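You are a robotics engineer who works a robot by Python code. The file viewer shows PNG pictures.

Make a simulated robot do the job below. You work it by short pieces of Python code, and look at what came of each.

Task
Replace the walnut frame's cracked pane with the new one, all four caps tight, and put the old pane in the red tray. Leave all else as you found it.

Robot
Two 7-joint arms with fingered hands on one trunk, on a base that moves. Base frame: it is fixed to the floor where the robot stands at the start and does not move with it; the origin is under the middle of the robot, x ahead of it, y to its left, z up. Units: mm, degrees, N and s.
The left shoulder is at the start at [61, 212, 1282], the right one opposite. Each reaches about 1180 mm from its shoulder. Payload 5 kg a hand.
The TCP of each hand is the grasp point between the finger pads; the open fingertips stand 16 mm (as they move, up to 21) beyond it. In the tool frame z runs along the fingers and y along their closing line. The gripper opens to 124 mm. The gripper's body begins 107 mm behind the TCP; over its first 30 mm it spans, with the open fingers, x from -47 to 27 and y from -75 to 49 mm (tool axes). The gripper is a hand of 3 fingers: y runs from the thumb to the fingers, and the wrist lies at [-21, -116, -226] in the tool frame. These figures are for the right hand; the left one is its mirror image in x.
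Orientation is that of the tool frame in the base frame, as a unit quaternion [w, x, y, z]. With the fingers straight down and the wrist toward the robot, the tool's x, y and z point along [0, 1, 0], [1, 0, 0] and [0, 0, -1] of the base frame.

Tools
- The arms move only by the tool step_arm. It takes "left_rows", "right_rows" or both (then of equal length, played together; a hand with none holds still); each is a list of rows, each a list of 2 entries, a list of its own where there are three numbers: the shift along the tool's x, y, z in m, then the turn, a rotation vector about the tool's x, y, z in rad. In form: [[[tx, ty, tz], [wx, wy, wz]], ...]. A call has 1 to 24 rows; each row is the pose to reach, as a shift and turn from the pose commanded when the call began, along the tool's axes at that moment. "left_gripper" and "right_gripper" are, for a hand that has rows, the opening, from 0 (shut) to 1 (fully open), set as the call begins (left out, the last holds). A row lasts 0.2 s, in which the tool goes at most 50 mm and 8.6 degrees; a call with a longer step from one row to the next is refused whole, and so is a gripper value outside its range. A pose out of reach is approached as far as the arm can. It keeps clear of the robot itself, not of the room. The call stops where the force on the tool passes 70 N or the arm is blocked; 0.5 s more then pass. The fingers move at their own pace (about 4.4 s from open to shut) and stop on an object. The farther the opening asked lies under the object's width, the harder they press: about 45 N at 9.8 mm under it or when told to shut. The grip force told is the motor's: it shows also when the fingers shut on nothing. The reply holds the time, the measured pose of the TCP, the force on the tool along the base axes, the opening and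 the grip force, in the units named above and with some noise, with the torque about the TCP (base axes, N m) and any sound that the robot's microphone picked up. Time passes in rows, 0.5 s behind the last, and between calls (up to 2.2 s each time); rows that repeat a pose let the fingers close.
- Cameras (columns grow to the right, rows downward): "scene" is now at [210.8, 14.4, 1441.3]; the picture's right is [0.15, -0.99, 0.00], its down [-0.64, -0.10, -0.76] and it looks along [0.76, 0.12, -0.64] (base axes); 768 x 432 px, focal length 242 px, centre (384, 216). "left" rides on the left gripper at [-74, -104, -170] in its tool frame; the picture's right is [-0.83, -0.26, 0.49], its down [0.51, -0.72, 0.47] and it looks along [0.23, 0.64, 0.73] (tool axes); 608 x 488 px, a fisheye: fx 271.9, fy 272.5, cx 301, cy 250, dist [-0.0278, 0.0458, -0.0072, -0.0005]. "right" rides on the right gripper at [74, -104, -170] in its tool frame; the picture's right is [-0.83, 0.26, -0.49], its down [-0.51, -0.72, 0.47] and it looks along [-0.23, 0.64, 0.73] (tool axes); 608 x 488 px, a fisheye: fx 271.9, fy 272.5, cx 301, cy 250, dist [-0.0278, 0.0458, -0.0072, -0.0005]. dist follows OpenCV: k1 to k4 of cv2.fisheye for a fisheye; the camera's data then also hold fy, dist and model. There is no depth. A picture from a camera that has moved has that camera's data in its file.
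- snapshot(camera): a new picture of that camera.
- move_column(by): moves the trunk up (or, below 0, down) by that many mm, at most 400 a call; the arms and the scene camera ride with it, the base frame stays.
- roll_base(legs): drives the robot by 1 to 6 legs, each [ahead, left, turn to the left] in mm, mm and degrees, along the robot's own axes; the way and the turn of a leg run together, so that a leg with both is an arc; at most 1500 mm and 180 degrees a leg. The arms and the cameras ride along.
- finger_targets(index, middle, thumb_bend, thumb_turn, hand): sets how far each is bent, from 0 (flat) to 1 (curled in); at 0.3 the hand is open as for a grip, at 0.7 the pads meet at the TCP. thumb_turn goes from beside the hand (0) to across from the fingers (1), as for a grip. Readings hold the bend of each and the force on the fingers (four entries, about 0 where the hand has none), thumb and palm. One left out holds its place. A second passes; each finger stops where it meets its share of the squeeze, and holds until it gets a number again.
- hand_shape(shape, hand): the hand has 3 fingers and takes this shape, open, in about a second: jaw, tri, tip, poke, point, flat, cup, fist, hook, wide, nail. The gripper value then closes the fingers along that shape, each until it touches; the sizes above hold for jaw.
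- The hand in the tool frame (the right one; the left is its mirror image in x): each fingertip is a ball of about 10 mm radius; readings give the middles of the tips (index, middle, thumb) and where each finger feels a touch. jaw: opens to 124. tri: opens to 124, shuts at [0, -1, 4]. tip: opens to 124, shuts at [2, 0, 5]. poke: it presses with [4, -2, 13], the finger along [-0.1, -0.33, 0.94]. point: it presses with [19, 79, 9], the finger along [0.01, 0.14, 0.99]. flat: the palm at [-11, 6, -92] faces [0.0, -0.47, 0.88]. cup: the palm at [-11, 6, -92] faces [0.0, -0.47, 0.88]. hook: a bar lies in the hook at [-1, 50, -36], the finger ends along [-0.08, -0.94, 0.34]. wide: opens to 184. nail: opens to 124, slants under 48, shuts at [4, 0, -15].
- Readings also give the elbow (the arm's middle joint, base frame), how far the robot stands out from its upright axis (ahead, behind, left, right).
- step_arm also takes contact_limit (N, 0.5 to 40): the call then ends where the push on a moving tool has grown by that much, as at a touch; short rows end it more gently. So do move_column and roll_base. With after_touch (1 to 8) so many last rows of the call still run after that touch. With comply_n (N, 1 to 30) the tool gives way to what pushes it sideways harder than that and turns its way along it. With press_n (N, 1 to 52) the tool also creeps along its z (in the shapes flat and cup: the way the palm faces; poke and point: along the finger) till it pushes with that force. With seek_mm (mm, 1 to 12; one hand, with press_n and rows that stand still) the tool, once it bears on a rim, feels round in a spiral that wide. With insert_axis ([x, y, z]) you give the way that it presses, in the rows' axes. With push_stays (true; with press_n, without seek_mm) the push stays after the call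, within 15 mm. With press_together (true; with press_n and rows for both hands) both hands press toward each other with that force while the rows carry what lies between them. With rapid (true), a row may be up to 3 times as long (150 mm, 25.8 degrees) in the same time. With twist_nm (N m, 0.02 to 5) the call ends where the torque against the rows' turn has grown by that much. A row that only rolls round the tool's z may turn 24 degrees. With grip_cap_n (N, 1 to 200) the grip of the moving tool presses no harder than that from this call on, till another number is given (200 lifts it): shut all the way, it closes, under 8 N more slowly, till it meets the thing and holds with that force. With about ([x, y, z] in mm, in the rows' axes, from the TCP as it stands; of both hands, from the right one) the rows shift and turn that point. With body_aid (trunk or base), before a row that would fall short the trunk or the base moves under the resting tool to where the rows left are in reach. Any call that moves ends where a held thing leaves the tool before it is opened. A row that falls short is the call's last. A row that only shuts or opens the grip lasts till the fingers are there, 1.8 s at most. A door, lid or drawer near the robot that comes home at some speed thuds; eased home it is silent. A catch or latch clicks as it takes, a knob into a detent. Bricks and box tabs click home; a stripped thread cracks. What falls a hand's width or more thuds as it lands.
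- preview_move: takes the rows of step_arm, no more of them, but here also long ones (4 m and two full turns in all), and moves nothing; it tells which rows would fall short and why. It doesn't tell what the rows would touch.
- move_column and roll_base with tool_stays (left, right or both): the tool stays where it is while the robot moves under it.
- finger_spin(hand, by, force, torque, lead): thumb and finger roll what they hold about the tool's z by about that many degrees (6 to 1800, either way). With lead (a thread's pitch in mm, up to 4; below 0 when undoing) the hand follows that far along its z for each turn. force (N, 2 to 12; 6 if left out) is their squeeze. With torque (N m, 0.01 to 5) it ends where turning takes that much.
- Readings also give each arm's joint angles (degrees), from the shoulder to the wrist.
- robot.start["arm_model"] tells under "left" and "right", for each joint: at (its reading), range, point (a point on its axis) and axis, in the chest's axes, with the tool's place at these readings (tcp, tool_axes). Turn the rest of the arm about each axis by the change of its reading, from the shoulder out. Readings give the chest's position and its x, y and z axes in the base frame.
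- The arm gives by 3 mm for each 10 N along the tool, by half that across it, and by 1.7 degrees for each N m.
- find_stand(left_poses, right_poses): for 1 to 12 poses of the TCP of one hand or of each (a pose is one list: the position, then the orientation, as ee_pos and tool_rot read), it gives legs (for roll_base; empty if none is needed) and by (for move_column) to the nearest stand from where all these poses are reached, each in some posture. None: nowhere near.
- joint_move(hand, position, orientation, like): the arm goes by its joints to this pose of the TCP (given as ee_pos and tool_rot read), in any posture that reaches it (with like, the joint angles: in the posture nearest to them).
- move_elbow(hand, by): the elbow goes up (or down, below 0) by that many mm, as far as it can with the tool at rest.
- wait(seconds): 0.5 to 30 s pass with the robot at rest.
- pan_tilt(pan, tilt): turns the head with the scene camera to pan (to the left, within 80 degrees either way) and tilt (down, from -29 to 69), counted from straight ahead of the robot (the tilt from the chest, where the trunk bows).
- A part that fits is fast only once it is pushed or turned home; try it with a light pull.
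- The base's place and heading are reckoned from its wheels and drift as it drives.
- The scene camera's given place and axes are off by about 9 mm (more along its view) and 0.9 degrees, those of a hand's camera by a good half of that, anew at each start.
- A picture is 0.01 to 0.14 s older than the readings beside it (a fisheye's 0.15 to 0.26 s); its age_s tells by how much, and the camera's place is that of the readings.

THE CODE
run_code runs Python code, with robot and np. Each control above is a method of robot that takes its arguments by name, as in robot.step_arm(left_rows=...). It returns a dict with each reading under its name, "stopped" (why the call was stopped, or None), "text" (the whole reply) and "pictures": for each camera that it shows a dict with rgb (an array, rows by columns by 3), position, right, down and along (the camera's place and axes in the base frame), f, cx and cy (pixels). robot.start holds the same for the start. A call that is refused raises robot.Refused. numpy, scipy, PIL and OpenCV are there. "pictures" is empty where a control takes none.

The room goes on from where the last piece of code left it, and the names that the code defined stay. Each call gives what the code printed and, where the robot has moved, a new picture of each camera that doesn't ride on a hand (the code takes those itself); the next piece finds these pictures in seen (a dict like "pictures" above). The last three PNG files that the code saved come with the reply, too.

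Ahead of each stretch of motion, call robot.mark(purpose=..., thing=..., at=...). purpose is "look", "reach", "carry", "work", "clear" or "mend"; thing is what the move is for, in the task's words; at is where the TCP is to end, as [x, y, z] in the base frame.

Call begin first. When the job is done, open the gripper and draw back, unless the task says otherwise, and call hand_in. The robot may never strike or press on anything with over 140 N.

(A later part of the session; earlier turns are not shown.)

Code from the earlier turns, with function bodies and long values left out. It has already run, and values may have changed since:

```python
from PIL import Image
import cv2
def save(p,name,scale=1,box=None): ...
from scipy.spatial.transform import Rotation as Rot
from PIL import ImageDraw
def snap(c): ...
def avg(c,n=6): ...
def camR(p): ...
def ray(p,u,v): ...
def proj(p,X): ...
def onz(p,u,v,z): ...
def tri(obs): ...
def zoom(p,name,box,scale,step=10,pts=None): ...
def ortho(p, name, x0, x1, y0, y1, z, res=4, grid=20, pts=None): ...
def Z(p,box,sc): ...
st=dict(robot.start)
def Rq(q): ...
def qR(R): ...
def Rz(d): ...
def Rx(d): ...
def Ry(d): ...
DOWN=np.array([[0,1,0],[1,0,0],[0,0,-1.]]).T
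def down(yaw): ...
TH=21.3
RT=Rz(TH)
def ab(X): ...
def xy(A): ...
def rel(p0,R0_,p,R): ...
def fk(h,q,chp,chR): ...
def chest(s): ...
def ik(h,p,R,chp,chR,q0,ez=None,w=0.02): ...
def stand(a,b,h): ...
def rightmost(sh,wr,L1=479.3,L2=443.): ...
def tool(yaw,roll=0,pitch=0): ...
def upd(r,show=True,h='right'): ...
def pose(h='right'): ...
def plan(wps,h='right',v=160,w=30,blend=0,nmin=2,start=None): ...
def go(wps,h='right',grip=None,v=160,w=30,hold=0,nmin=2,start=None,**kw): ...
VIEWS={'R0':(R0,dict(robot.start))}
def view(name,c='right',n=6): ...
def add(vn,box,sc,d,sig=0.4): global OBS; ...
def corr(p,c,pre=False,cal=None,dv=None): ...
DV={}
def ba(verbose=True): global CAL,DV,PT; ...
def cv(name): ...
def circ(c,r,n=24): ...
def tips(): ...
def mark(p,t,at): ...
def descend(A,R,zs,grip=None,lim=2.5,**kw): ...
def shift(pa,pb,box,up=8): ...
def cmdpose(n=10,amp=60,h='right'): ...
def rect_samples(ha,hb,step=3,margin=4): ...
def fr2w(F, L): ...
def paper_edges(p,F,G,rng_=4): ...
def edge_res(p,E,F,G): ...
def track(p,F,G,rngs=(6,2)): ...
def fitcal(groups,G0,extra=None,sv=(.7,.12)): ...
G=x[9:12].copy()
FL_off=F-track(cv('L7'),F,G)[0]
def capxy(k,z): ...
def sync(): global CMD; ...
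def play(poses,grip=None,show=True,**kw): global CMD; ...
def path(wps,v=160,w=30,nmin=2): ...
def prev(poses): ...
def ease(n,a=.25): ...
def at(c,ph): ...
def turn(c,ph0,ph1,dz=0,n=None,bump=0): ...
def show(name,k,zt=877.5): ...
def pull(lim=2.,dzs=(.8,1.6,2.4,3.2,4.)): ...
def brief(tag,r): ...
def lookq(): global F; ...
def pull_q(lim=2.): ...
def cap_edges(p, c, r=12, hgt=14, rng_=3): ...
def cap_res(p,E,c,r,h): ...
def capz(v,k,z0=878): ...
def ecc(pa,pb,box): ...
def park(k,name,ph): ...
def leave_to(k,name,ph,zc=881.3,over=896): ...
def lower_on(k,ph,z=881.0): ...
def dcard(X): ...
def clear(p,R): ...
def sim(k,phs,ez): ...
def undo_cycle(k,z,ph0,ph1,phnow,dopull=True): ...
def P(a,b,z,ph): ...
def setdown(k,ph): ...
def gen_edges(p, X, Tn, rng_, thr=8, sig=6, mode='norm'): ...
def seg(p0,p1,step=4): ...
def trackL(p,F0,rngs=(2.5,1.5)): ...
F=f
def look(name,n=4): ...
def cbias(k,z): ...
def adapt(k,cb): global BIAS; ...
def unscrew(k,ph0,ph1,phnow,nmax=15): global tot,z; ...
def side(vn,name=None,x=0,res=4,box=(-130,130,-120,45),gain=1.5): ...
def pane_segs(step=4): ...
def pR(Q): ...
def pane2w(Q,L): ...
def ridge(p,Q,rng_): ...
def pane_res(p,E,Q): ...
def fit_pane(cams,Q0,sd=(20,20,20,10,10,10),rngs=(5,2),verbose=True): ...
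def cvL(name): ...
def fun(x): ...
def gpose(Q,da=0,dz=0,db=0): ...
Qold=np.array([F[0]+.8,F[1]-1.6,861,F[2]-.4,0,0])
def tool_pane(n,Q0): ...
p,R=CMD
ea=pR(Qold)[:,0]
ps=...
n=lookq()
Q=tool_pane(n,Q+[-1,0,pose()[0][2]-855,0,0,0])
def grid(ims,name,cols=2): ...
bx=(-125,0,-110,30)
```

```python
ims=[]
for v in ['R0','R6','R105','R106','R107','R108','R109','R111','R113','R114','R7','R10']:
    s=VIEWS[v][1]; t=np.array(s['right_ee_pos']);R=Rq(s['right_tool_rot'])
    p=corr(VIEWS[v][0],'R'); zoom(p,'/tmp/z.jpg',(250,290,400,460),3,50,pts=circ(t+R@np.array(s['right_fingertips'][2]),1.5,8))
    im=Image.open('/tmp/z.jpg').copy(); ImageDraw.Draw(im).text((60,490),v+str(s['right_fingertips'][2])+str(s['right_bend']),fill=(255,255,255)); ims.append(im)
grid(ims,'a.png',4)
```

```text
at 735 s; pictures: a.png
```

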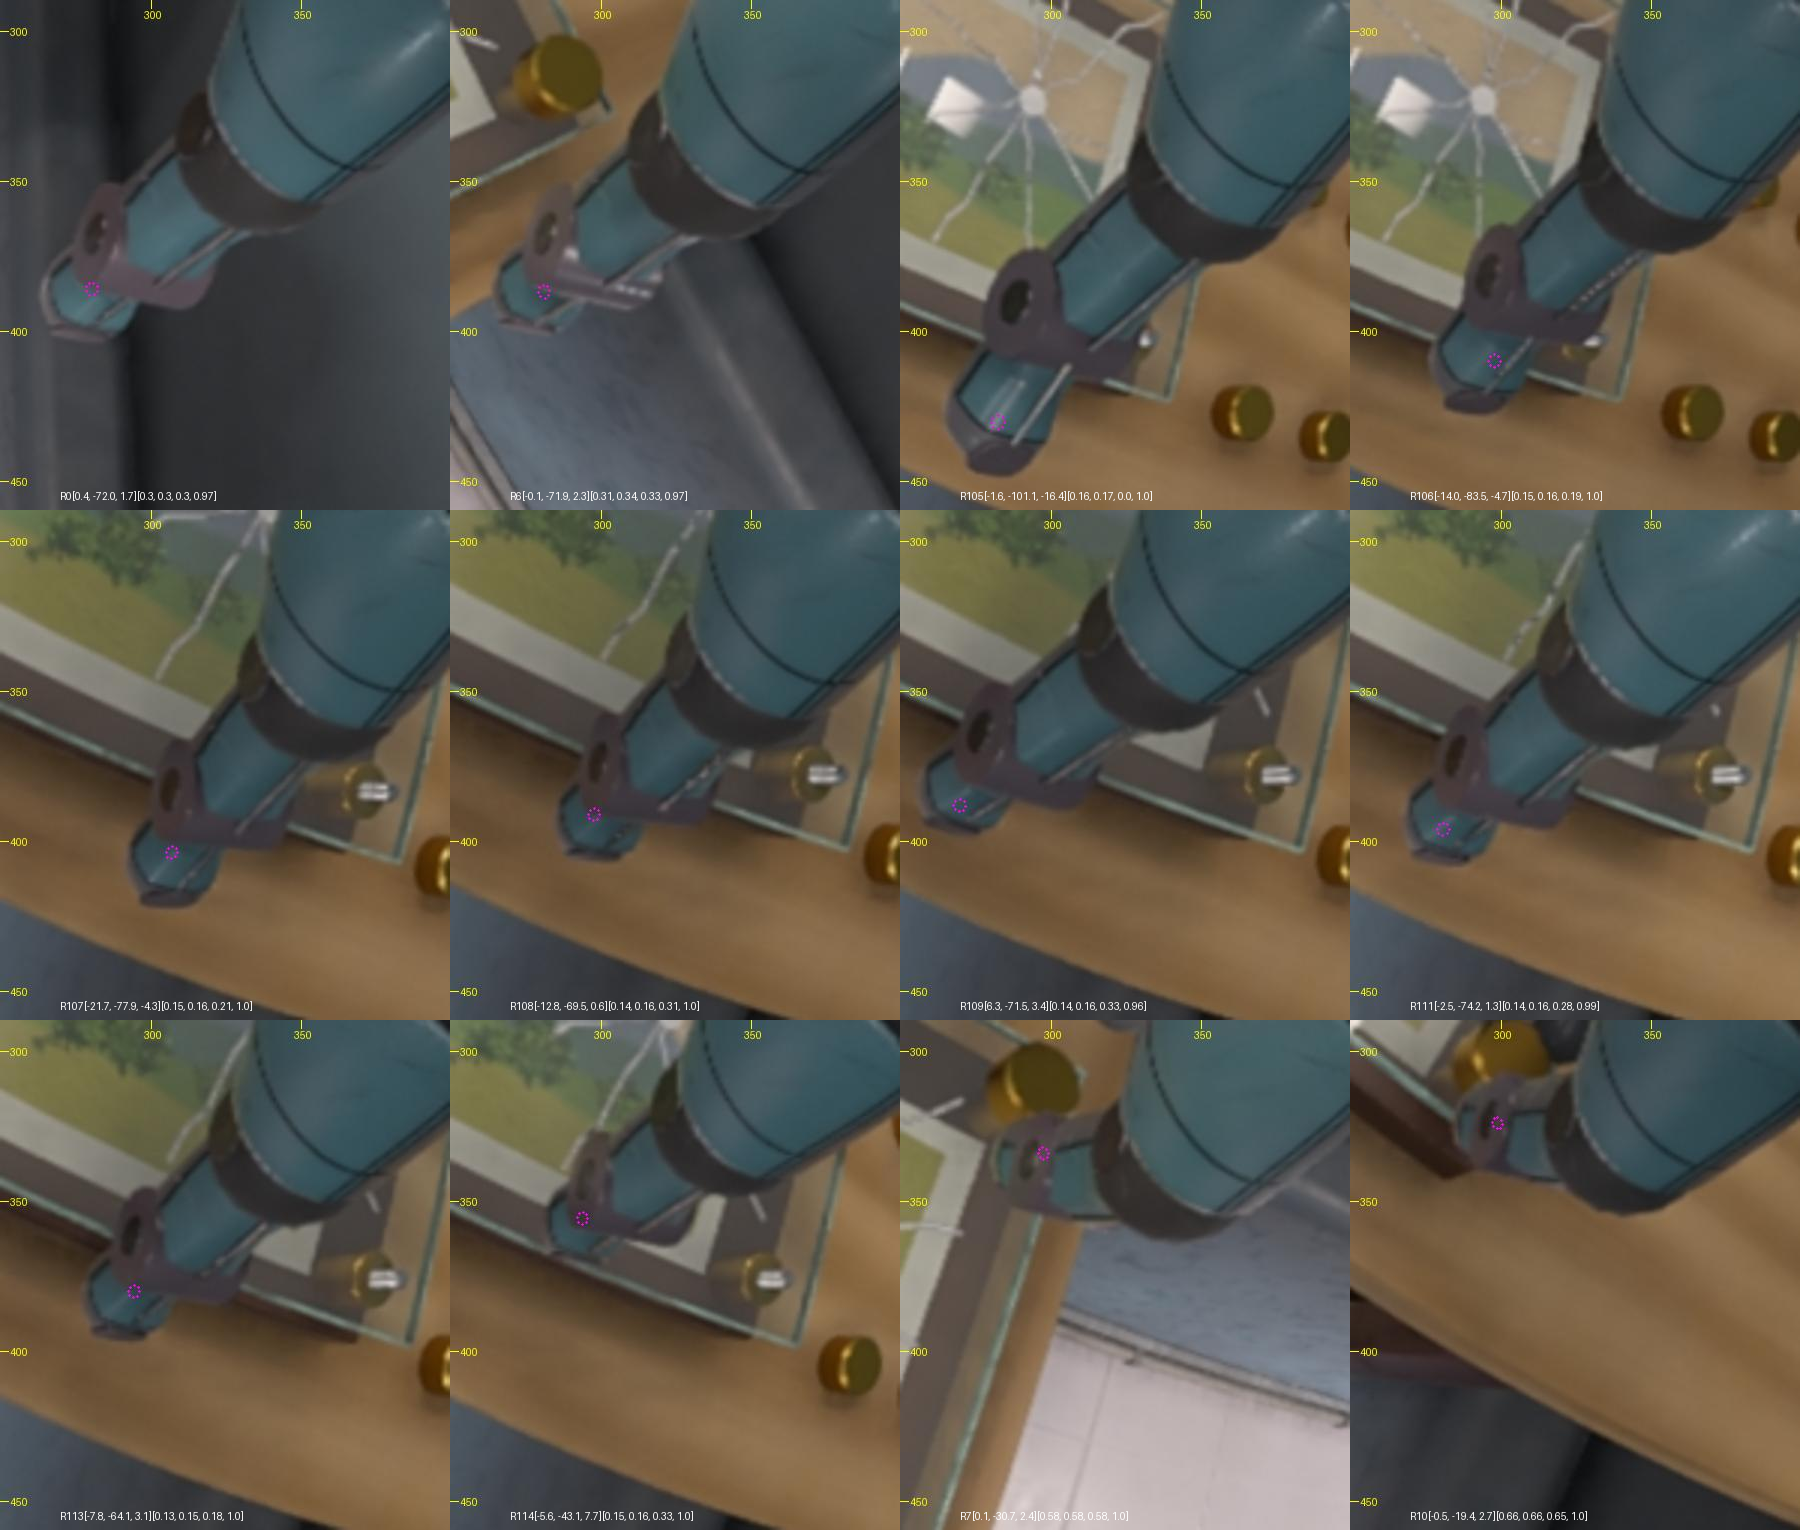

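```python
REFL=VIEWS['L106'][0]
PATCH=[(362,158,388,180),(396,202,420,224),(342,260,366,282),(300,218,326,242),(298,58,322,82),(230,110,256,136),(474,152,494,168),(84,54,110,80),(532,48,552,66)]
def cvL(name):
    p=dict(VIEWS[name][0])
    for k in ['position','right','down','along']: p[k]=REFL[k]
    p=corr(p,'L'); p['position']=p['position']+xy([FL_off[0],FL_off[1],0])
    if ('reg',name) not in DV:
        A=[];B=[]
        for b in PATCH:
            s_,c_=shift(REFL,VIEWS[name][0],b)
            if c_>.95 and np.abs(s_).max()<3:
                u,v=(b[0]+b[2])/2,(b[1]+b[3])/2; A.append(ray(p,u,v)[1]);B.append(ray(p,u+s_[0],v+s_[1])[1])
        DV[('reg',name)]=Rot.align_vectors(A,B)[0].as_matrix() if len(A)>=4 else np.eye(3)
    D=DV[('reg',name)]
    for k in ['right','down','along']: p[k]=D@p[k]
    return p
def look(name,n=4):
    view('R'+name,n=n);view('L'+name,'left',n=n)
    fl,ne,m2=trackL(cvL('L'+name),F)
    try: fr,E,m=track(cv('R'+name),fl,G)
    except Exception: fr,E,m=fl,[],9
    print(name,'frame R',fr,len(E),round(m,2),' L',fl,ne,round(m2,2))
    return fr,fl
for v in ['L3','L42','L68','L85','L106','L113','L114']: cvL(v); print(v,np.degrees(Rot.from_matrix(DV[('reg',v)]).as_rotvec()))
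print(trackL(cvL('L113'),[909.4,-374.5,6.6]),trackL(cvL('L114'),[909.4,-374.5,6.6]))
F=trackL(cvL('L114'),[909.4,-374.5,6.6])[0]
Qold=fit_pane([cv('R114')],[912.8,-377,861,6.6,0,0],sd=(20,20,.3,10,.1,.1))[0]; print(Qold); Qold[2]=861;Qold[4:]=0
PC=np.array([-2.,19.5,-11.]); RG=Rx(-2.5)@Ry(6.1)@DOWN
mark('mend','cracked pane',gpose(Qold)[0])
upd(robot.hand_shape(shape='wide',hand='right'))
ps=path([gpose(Qold,5,18),gpose(Qold,5,3),gpose(Qold,2,0)],v=22,w=12); print(prev(ps),ab(ps[-1][0]))
play(ps+[ps[-1]],contact_limit=4)
n=lookq(); Q=tool_pane(n,Qold)
zoom(cvL('L'+n),'l.png',(350,30,530,170),7,pts=tips())
```

```text
L3 [-0.01 -0.02 -0.02]
L42 [-0.  0. -0.]
L68 [-0.  0. -0.]
L85 [ 0.   -0.    0.01]
L106 [ 0. -0. -0.]
L113 [0.01 0.02 0.01]
L114 [-0.    0.05 -0.01]
(array([ 909.83, -372.99,    6.75]), 156, np.float64(0.1975909180773775)) (array([ 909.76, -373.18,    6.75]), 171, np.float64(0.18640369335914117))
    edges [(3, 1.38), (35, 0.3), (17, 0.05), (47, 0.08)] mad 0.15
[ 913.47 -378.6   861.47    6.55    0.01   -0.05]
stopped: None | t 735.7 | ab [ 890.4 -378.1  882. ] ypr [26.9 -2.6  6.9] F [0.5, 0.0, 1.3] T [0.02, 0.03, 0.01] w 182.5 g 0.1 ff [0.0, 0.1, 0.1, 0.1, 0.1, 0.1]
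   tips [[9.2, 99.8, -19.4], [-15.9, 100.7, -17.0], [-0.7, -102.0, -18.2]] q [54.7, 100.8, -61.3, 127.0, -130.1, 40.6, -126.8] elbow [ 490. -620. 1343.]
every row is in reach [ 894.85 -379.12  852.06]
stopped: None | t 738.2 | ab [ 895.3 -379.8  851.4] ypr [27.4 -2.9  5.9] F [-0.5, 0.3, -0.6] T [-0.04, -0.01, -0.01] w 183.9 g 0.0 ff [0.0, 0.0, 0.0, 0.0, 0.1, 0.0]
   tips [[8.7, 101.1, -19.8], [-15.7, 101.2, -18.4], [0.1, -103.3, -20.2]] q [53.4, 98.4, -63.2, 125.1, -136.1, 38.8, -123.7] elbow [ 499. -618. 1322.]
   extra {"right joints allow a turn about the tool's z of": [330.0, -20.0]}
115 frame R [ 909.82 -376.14    6.67] 96 0.19  L [ 909.81 -372.98    6.87] 173 0.17
    edges [(5, 0.03), (35, 0.01), (13, -0.0), (40, 0.01)] mad 0.08
pane [ 910.99 -377.53  859.34    6.72    0.09    0.06] centre in tool [ 0.15 14.93 -9.54] tips in pane frame [array([86.9,  7.7,  1. ]), array([ 86.6, -16.7,   0.9]), array([-116.5,    2.4,   22.6])]
at 738 s; pictures: scene, l.png
```

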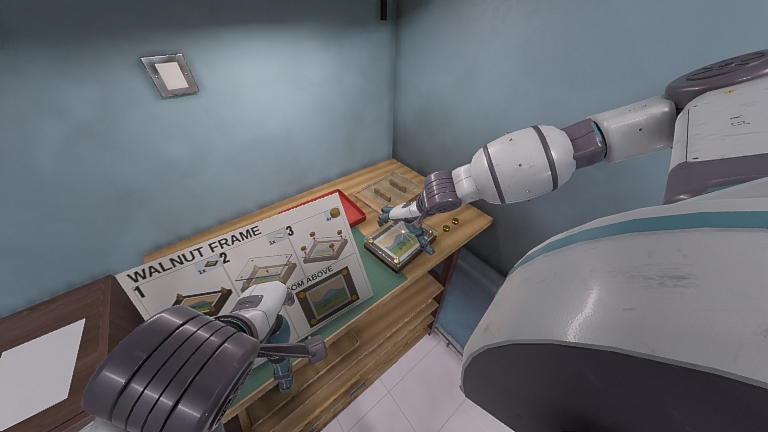

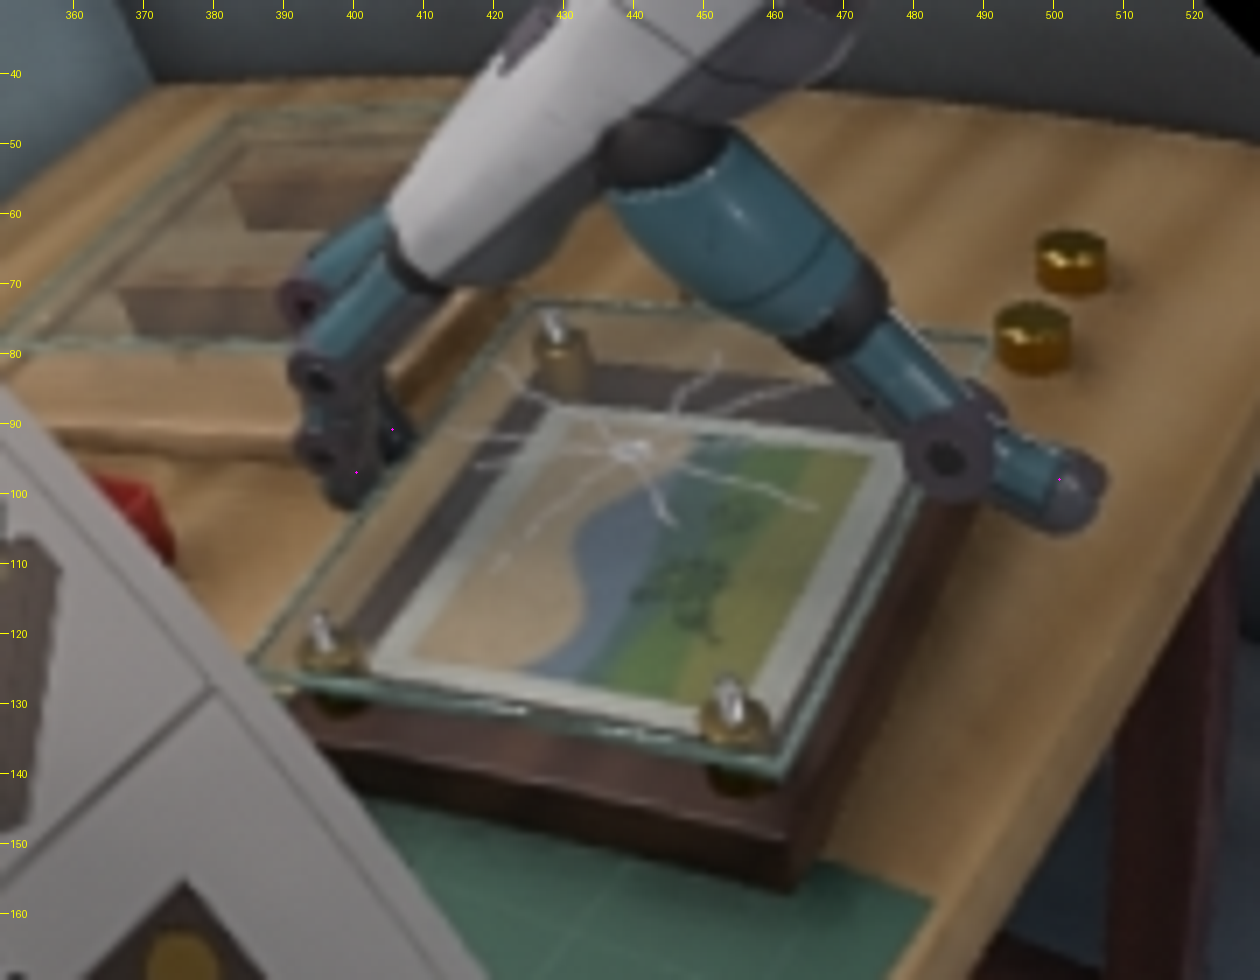

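```python
p,R=CMD; d=pR(Qold)@[-3,2,0]
r=play([(p+d*.5,R),(p+d,R)]+[(p+d,R)]*16,grip=0,grip_cap_n=14); print(st['right_bend'])
n=lookq(); Q=tool_pane(n,Q)
zoom(cvL('L'+n),'l.png',(350,30,530,170),7,pts=tips()); side('L'+n,'a.png',gain=1.8)
```

```text
stopped: None | t 742.3 | ab [ 894.3 -376.4  852.9] ypr [27.5 -3.   5.3] F [5.1, 3.8, 2.6] T [0.17, -0.18, 0.03] w 160.5 g 14.2 ff [7.0, 2.4, 0.0, 0.0, 3.5, 0.0]
   tips [[7.5, 89.9, -10.6], [-15.9, 89.2, -8.6], [-0.3, -75.8, -1.6]] q [53.5, 98.6, -63.4, 125.6, -137.1, 38.6, -122.7] elbow [ 498. -621. 1322.]
   extra {'left_mean force': [0.03, -0.04, 0.0], 'right_mean force': [4.09, 1.88, 0.94], 'right_touch': [[8.8, 81.8, -17.3], [-15.7, 83.8, -14.4], [0.2, -66.3, -5.0]], "right joints allow a turn about the tool's z of": [330.0, -20.0]}
[0.22, 0.22, 0.04, 1.0]
116 frame R [ 904.66 -377.39    6.78] 98 0.19  L [ 907.92 -372.93    6.96] 81 0.19
    edges [(4, 0.03), (28, -0.02), (18, -0.01), (32, 0.0)] mad 0.06
pane [ 904.3  -378.75  860.13    6.79    0.26    0.24] centre in tool [-3.83  9.01 -7.91] tips in pane frame [array([80.9, 10.2, -5.1]), array([ 79.8, -13.3,  -5.7]), array([-85. ,   4.5,   1. ])]
at 742 s; pictures: scene, l.png, a.png
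```

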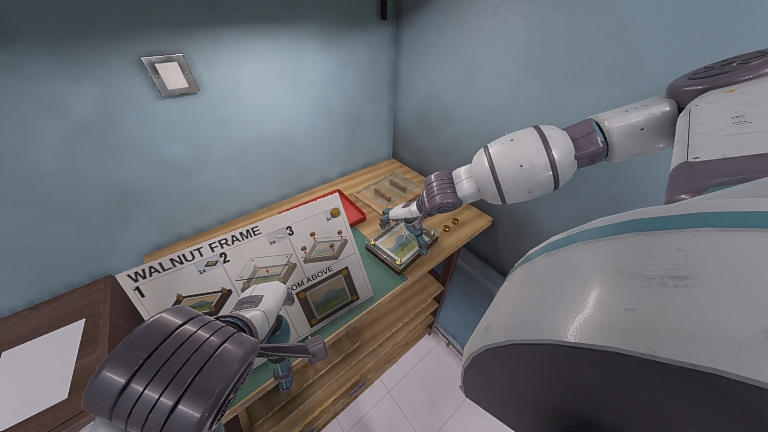

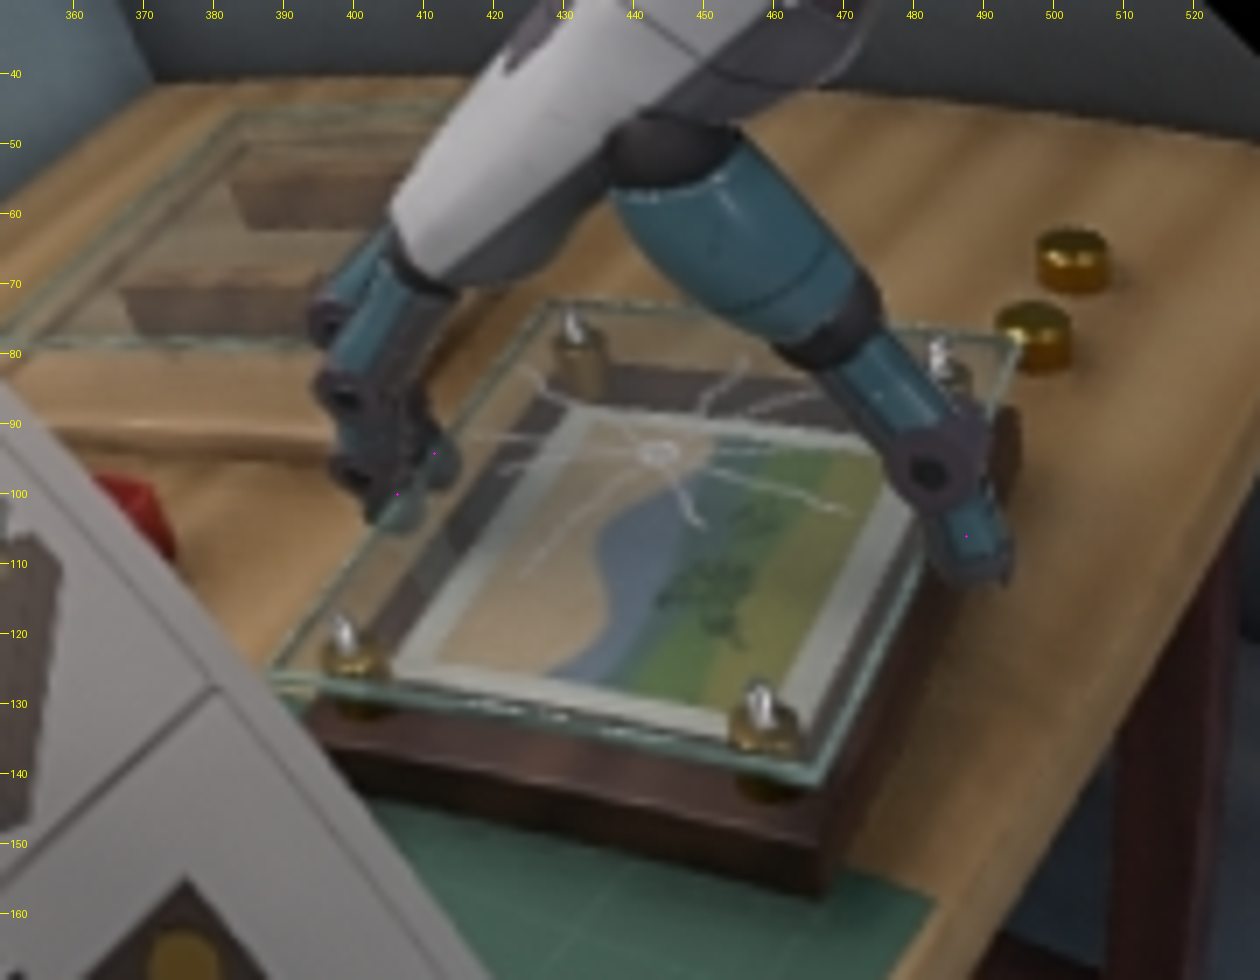

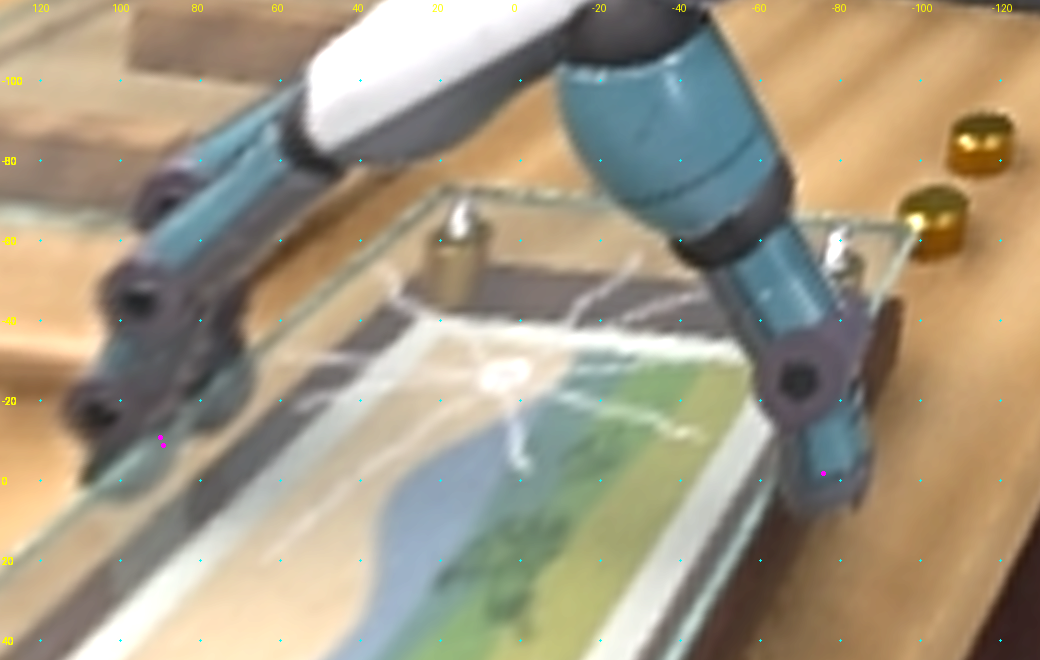

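```python
F=trackL(cvL('L'+n),[904,-374,6.8],rngs=(3,1.5))[0]; print(F)
def adj(da=0,db=0,dz=0,dyaw=0,droll=0,dpitch=0,c=None):
    p,R=CMD; c=xy(Q[:3]) if c is None else c; Rp=Rz(TH+Q[3]); D=Rp@Rz(dyaw)@Rx(droll)@Ry(dpitch)@Rp.T
    return (c+D@(p-c)+Rp@[da,db,dz],D@R)
ps=path([adj(da=5,dpitch=-2.5)],v=8,w=4,nmin=3)
r=play(ps+[ps[-1]]*3); print(st['right_bend'])
n=lookq(); Q=tool_pane(n,Q)
side('L'+n,'a.png',gain=1.8)
```

```text
[ 902.95 -373.67    6.89]
stopped: None | t 744.0 | ab [ 896.6 -375.8  852.5] ypr [27.4 -2.7  3.7] F [-0.4, 0.2, 4.0] T [-0.08, 0.14, -0.03] w 157.2 g 13.5 ff [5.7, 1.5, 0.0, 0.0, 7.8, 0.0]
   tips [[9.7, 88.5, -8.0], [-16.0, 88.1, -7.5], [-0.5, -78.4, -2.8]] q [53.6, 98.8, -64.3, 125.7, -140.4, 37.1, -120.0] elbow [ 497. -620. 1324.]
   extra {'left_mean force': [0.03, -0.07, -0.17], 'right_mean force': [-0.56, 1.19, 4.0], 'right_touch': [[9.3, 80.9, -16.1], [-16.3, 81.5, -11.4], [0.0, -68.8, -7.9]], "right joints allow a turn about the tool's z of": [330.0, -20.0]}
[0.23, 0.23, 0.02, 1.0]
117 frame R [ 905.15 -376.5     6.82] 99 0.11  L [ 903.05 -373.46    6.78] 173 0.21
    edges [(4, 0.04), (26, -0.01), (18, -0.01), (38, -0.01)] mad 0.06
pane [ 904.75 -377.84  860.51    6.88    0.29    0.33] centre in tool [-3.28  7.31 -8.36] tips in pane frame [array([81.2, 11.5, -5.8]), array([ 80.4, -14.2,  -5. ]), array([-85.8,   4. ,  -0.6])]
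at 744 s; pictures: scene, a.png
```

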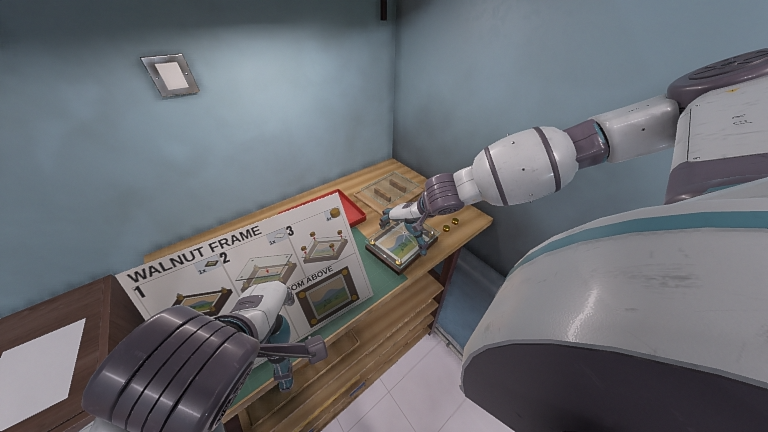

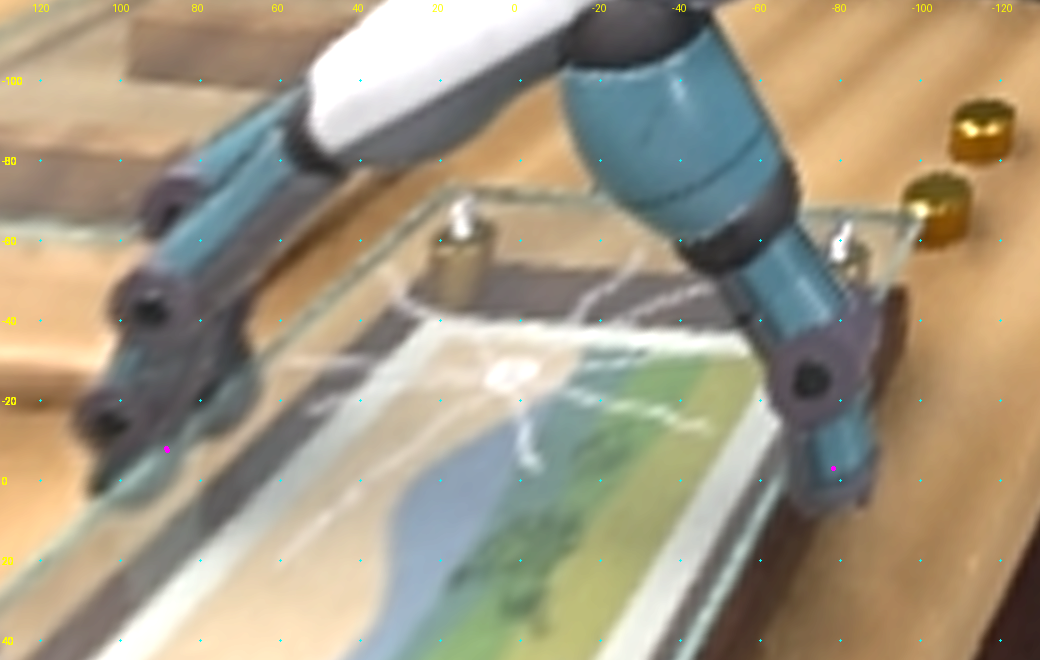

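```python
p,R=CMD
mark('carry','cracked pane',p+[0,0,30])
ps=[(p+[0,0,h],R) for h in [.3,.8,1.5,2.5,4,5.5,6,6,6]]
r=play(ps,grip=0,grip_cap_n=22)
n=lookq(); Q=tool_pane(n,Q+[0,0,pose()[0][2]-853,0,0,0])
zoom(cvL('L'+n),'l.png',(350,30,530,170),7,pts=tips())
```

```text
stopped: None | t 745.9 | ab [ 896.9 -377.1  858.2] ypr [27.5 -2.7  3.5] F [0.4, 0.1, -0.9] T [0.0, 0.01, 0.01] w 157.0 g 21.9 ff [12.0, 4.6, 0.0, 0.0, 16.6, 0.0]
   tips [[7.9, 89.2, -9.3], [-16.0, 88.1, -7.5], [0.2, -75.7, -1.5]] q [53.7, 99.2, -64.0, 126.0, -140.1, 37.1, -120.1] elbow [ 496. -620. 1327.]
   extra {'left_mean force': [0.01, -0.06, -0.17], 'right_mean force': [0.07, -0.11, -1.04], 'right_touch': [[9.2, 81.6, -15.6], [-15.8, 82.8, -12.1], [-0.2, -68.6, -6.8]], "right joints allow a turn about the tool's z of": [330.0, -20.0]}
118 frame R [ 905.56 -376.33    6.9 ] 98 0.18  L [ 903.03 -373.56    6.86] 169 0.2
    edges [(5, 0.04), (27, -0.39), (18, 0.04), (39, 0.0)] mad 0.11
pane [ 906.38 -378.15  864.72    7.07   -0.42    0.18] centre in tool [-2.41  8.89 -6.97] tips in pane frame [array([80.5,  9. , -2.7]), array([ 78.9, -14.9,  -3.5]), array([-84.7,   3.9,  -0.7])]
at 746 s; pictures: scene, l.png
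```

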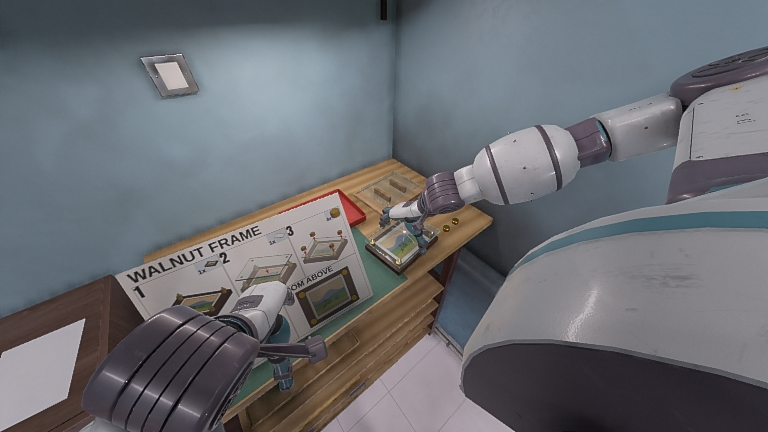

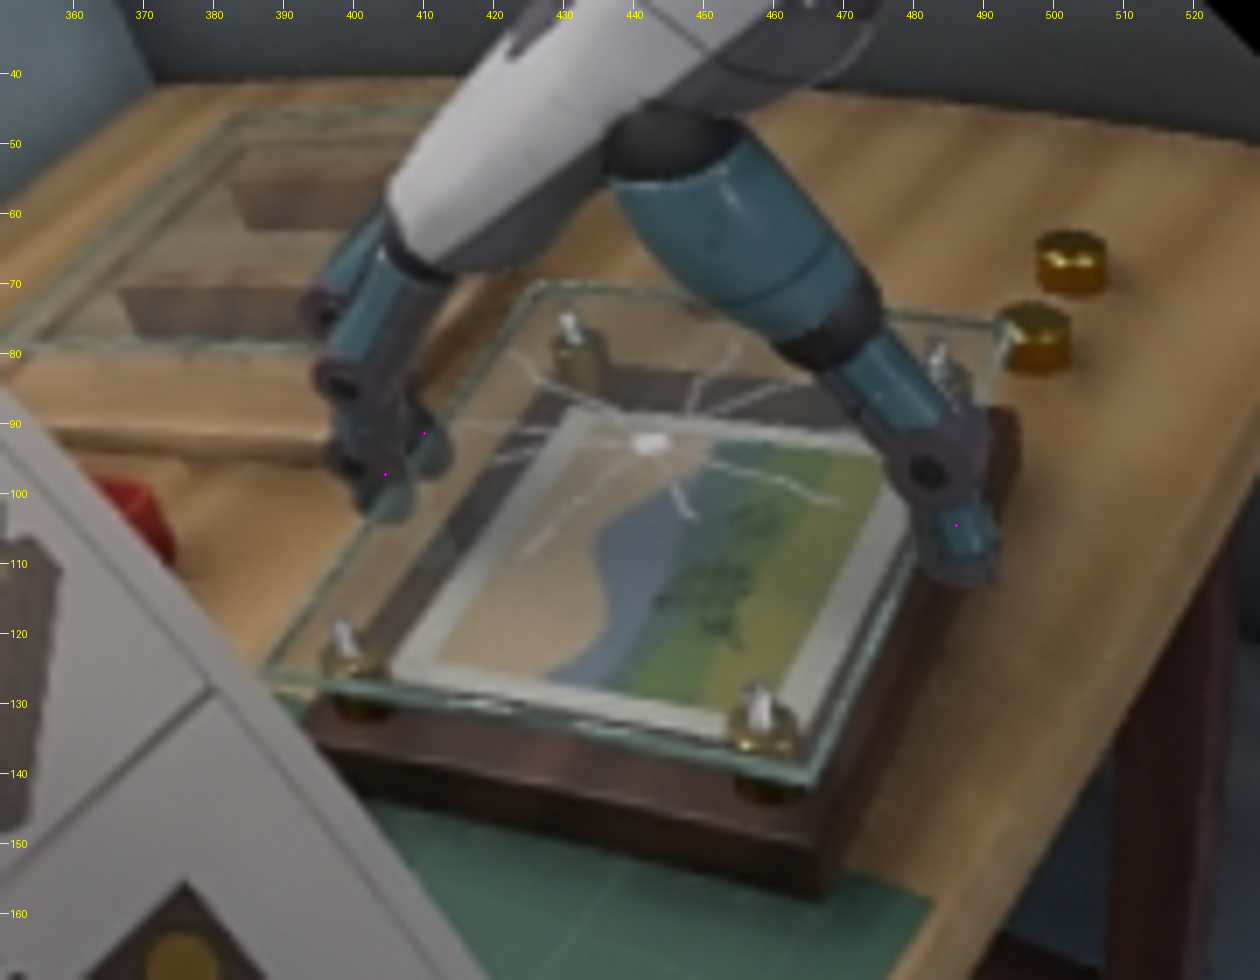

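```python
def pane_RL(n,Q0,rngs=(5,2.5,1.5)):
    Ql=fit_pane([cvL('L'+n)],Q0,rngs=rngs,verbose=False)[0]; Qr=fit_pane([cv('R'+n)],Q0,rngs=rngs)[0]
    t,R=pose(); print('pane R',Qr,'L',Ql,'centre in tool',R.T@(xy(Qr[:3])-t)); return Qr,Ql
Qr,Ql=pane_RL(n,Q+[0,0,0,0,-1.8,0])
ps=path([adj(dz=3,droll=2),adj(dz=28,droll=2.3)],v=14,w=4)
r=play(ps+[ps[-1]]*2,contact_limit=5)
n=lookq(); Qr,Ql=pane_RL(n,Qr+[0,0,pose()[0][2]-858.2,0,2.3,0]); Q=Qr
zoom(cvL('L'+n),'l.png',(350,20,530,170),7,pts=tips()); save(VIEWS['R'+n][0],'r.png',2)
```

```text
edges [(5, 0.0), (27, -0.0), (18, 0.01), (38, -0.0)] mad 0.1
pane R [ 906.62 -377.72  863.7     6.86   -1.51   -0.29] L [ 906.14 -378.56  860.57    6.91   -1.69   -0.61] centre in tool [-1.97  9.24 -5.98]
stopped: None | t 749.5 | ab [ 897.3 -376.7  885.1] ypr [27.4 -0.3  3.3] F [-0.3, -0.3, -1.5] T [-0.01, -0.01, 0.05] w 158.1 g 22.0 ff [11.8, 4.0, 0.0, 0.0, 15.6, 0.1]
   tips [[8.9, 90.5, -10.1], [-14.9, 90.0, -7.5], [1.2, -75.0, -1.8]] q [53.6, 102.1, -61.8, 126.7, -133.4, 34.6, -123.4] elbow [ 484. -619. 1348.]
   extra {'left_mean force': [-0.32, 0.16, 0.23], 'right_mean force': [0.09, 0.0, -0.93], 'right_touch': [[9.7, 83.4, -16.6], [-16.4, 83.7, -13.2], [0.7, -67.0, -4.3]], "right joints allow a turn about the tool's z of": [330.0, -10.0]}
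119 frame R [ 904.57 -376.59    6.94] 90 0.15  L [ 902.98 -373.53    6.78] 180 0.2
    edges [(11, -0.0), (28, -0.05), (18, 0.0), (38, 0.0)] mad 0.11
pane R [ 906.96 -378.05  891.24    6.92    1.56   -0.96] L [ 907.7  -378.84  888.99    6.85    0.72   -1.64] centre in tool [-2.45  9.12 -6.66]
at 750 s; pictures: scene, l.png, r.png
```

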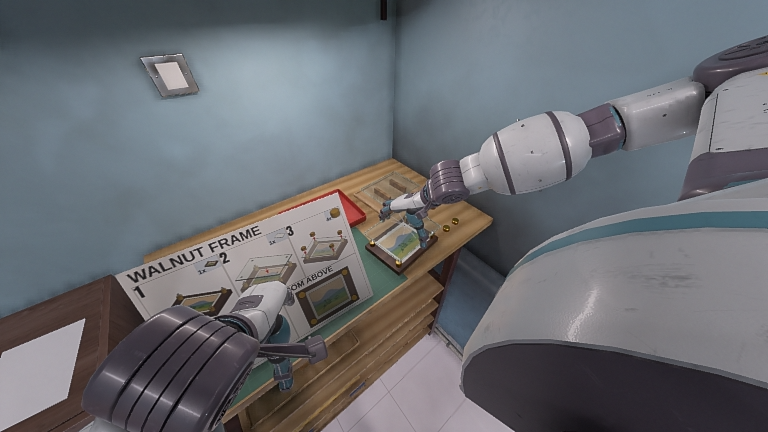

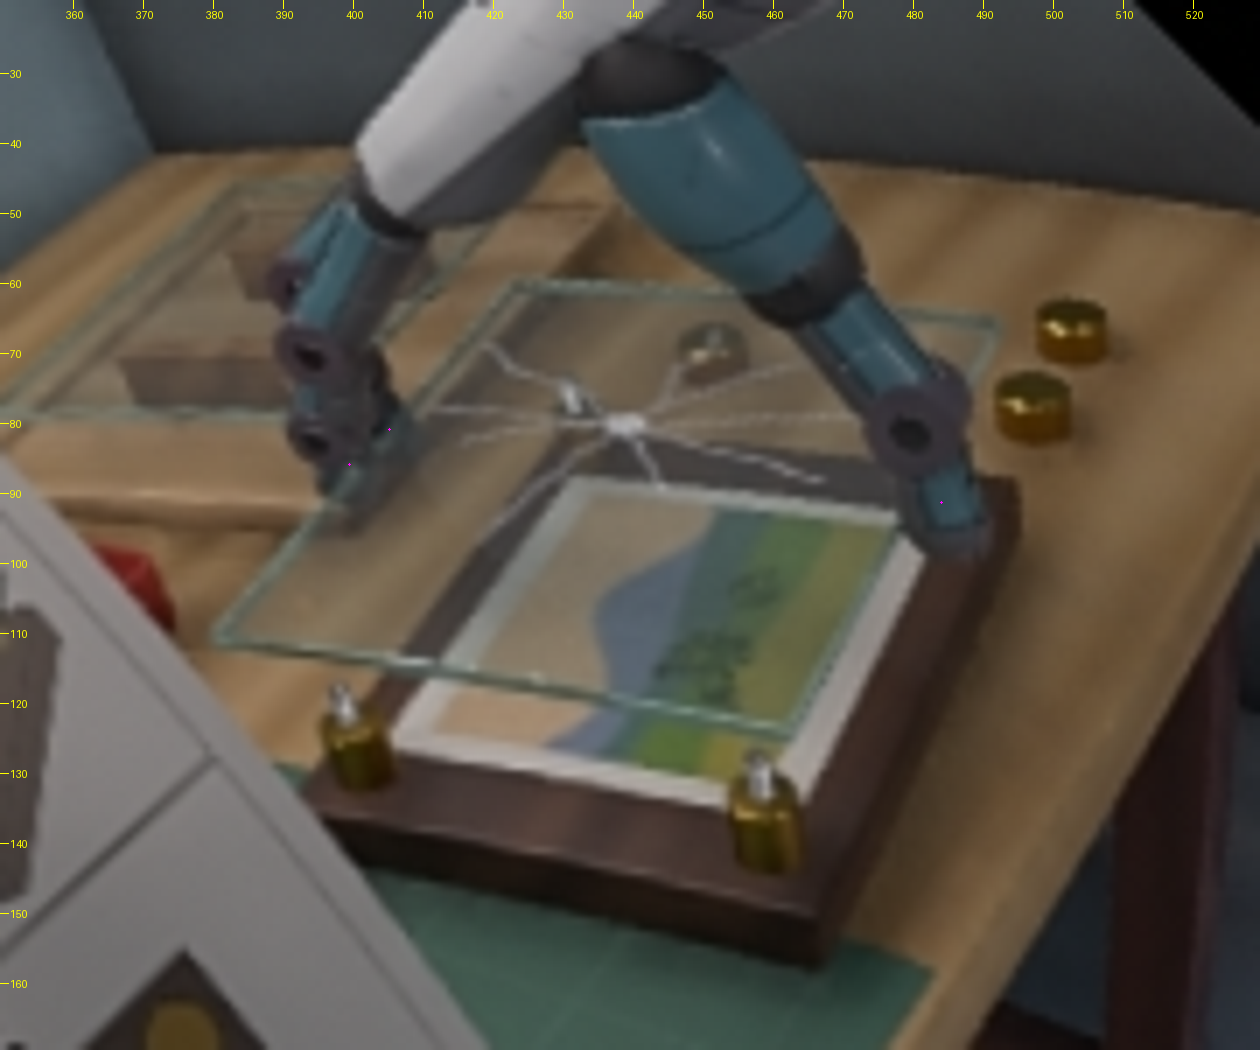

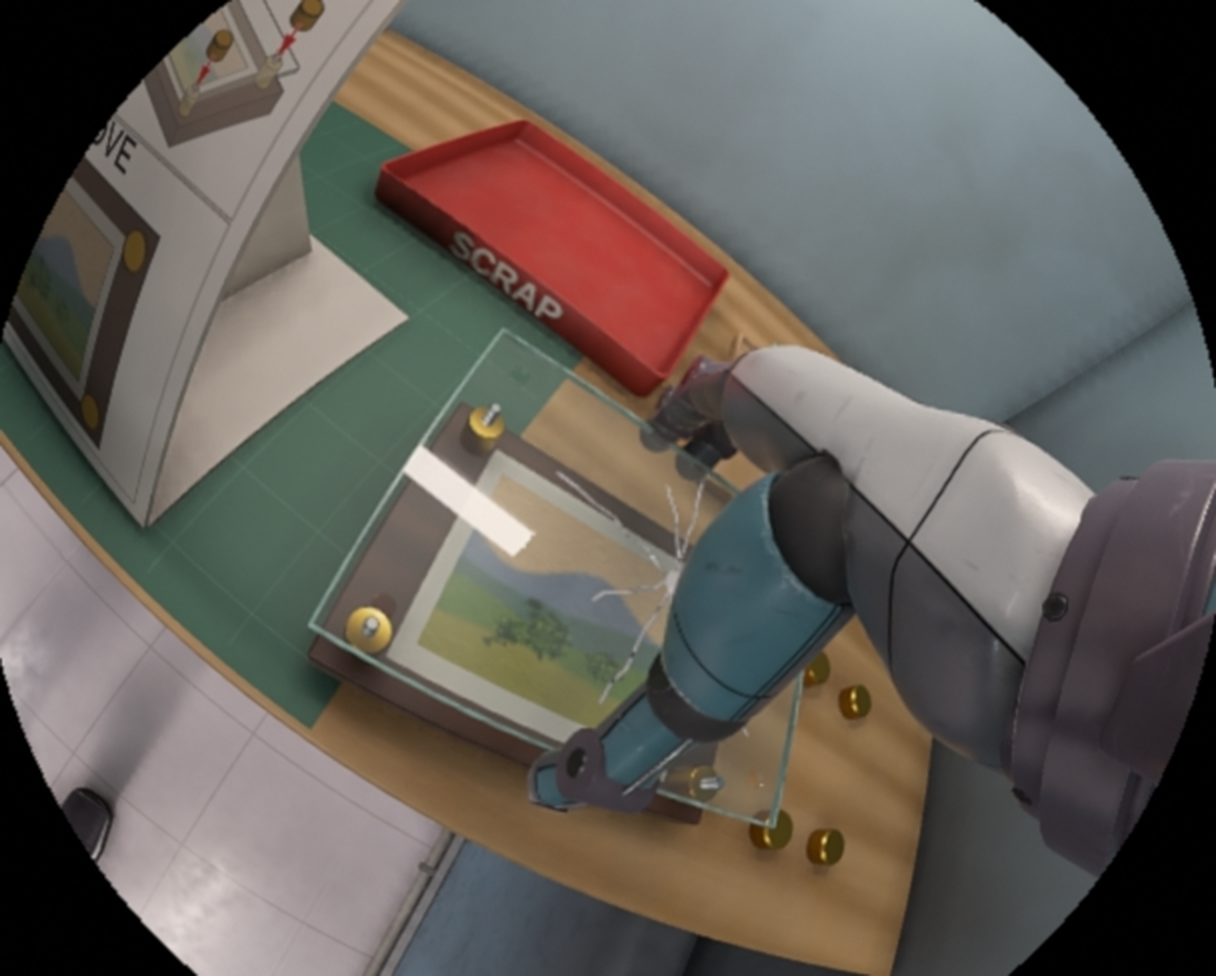

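```python
def ortho_ab(p,name,a0,a1,b0,b1,z,res=4,grid=20,pts=None,gain=1):
    As=a1-(np.arange(int((a1-a0)*res))+.5)/res; Bs=b1-(np.arange(int((b1-b0)*res))+.5)/res
    A_,B_=np.meshgrid(As,Bs,indexing='ij'); uv=proj(p,np.stack([A_,B_,np.full_like(A_,z)],-1)@RT.T).astype(np.float32)
    im=Image.fromarray(np.clip(cv2.remap(p['rgb'],uv[...,0],uv[...,1],cv2.INTER_CUBIC)*float(gain),0,255).astype(np.uint8)); d=ImageDraw.Draw(im)
    for a in range(int(np.ceil(a0/grid)*grid),int(a1),grid):
        d.text((2,(a1-a)*res-5),str(a),fill=(255,255,0))
        for b in range(int(np.ceil(b0/grid)*grid),int(b1),grid):
            cx,cy=(b1-b)*res,(a1-a)*res; d.point([(cx,cy),(cx+1,cy),(cx,cy+1),(cx-1,cy),(cx,cy-1)],fill=(0,255,255)); d.text((cx-10,2),str(b),fill=(255,255,0))
    for q in (pts or []):
        cx,cy=(b1-q[1])*res,(a1-q[0])*res; d.ellipse([cx-1,cy-1,cx+1,cy+1],fill=(255,0,255))
    if name: im.save(name)
    return im
r1=Z(cv('R1'),(85,65),7); r5=Z(cv('R105'),(0,0),2); r9=Z(cv('R119'),(0,0),2); r0=Z(cv('R0'),(100,50),7); s2_=Z(cv('S2'),(340,155),10)
for k,o in {'NL':[r1(63,403),r5(353,236),r9(381,166)],'FL':[r1(480,82),r5(493,179),r9(526,120),r0(277,68)],'FR':[r1(1180,388),r5(691,324),r9(729,274),r0(803,231)],'NR':[r1(965,782),r5(619,435),r9(663,379),r0(688,460),s2_(258,600)]}.items():
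    X,e=tri(o); print(k,ab(X),e)
grid([ortho_ab(cv(v),None,1060,1340,-390,-70,848,2.5) for v in('R1','R105')],'a.png')
```

```text
NL [1093.66  -94.15  840.58] [array([-0. , -0.2]), array([0. , 0.3]), array([ 0. , -0.1])]
FL [1300.58 -100.66  841.58] [array([-0.1,  0.5]), array([ 0.5, -0. ]), array([ 0.3, -0.1]), array([-0.4, -0.1])]
FR [1297.28 -360.2   839.94] [array([-0.2,  0.4]), array([-0.4, -0. ]), array([ 0.2, -0.6]), array([0.4, 0. ])]
NR [1081.86 -355.16  846.38] [array([-0.6,  1.2]), array([1. , 0.9]), array([ 1.2, -1.1]), array([ 0.1, -0.6]), array([-0.3,  0.5])]
at 750 s; pictures: a.png
```

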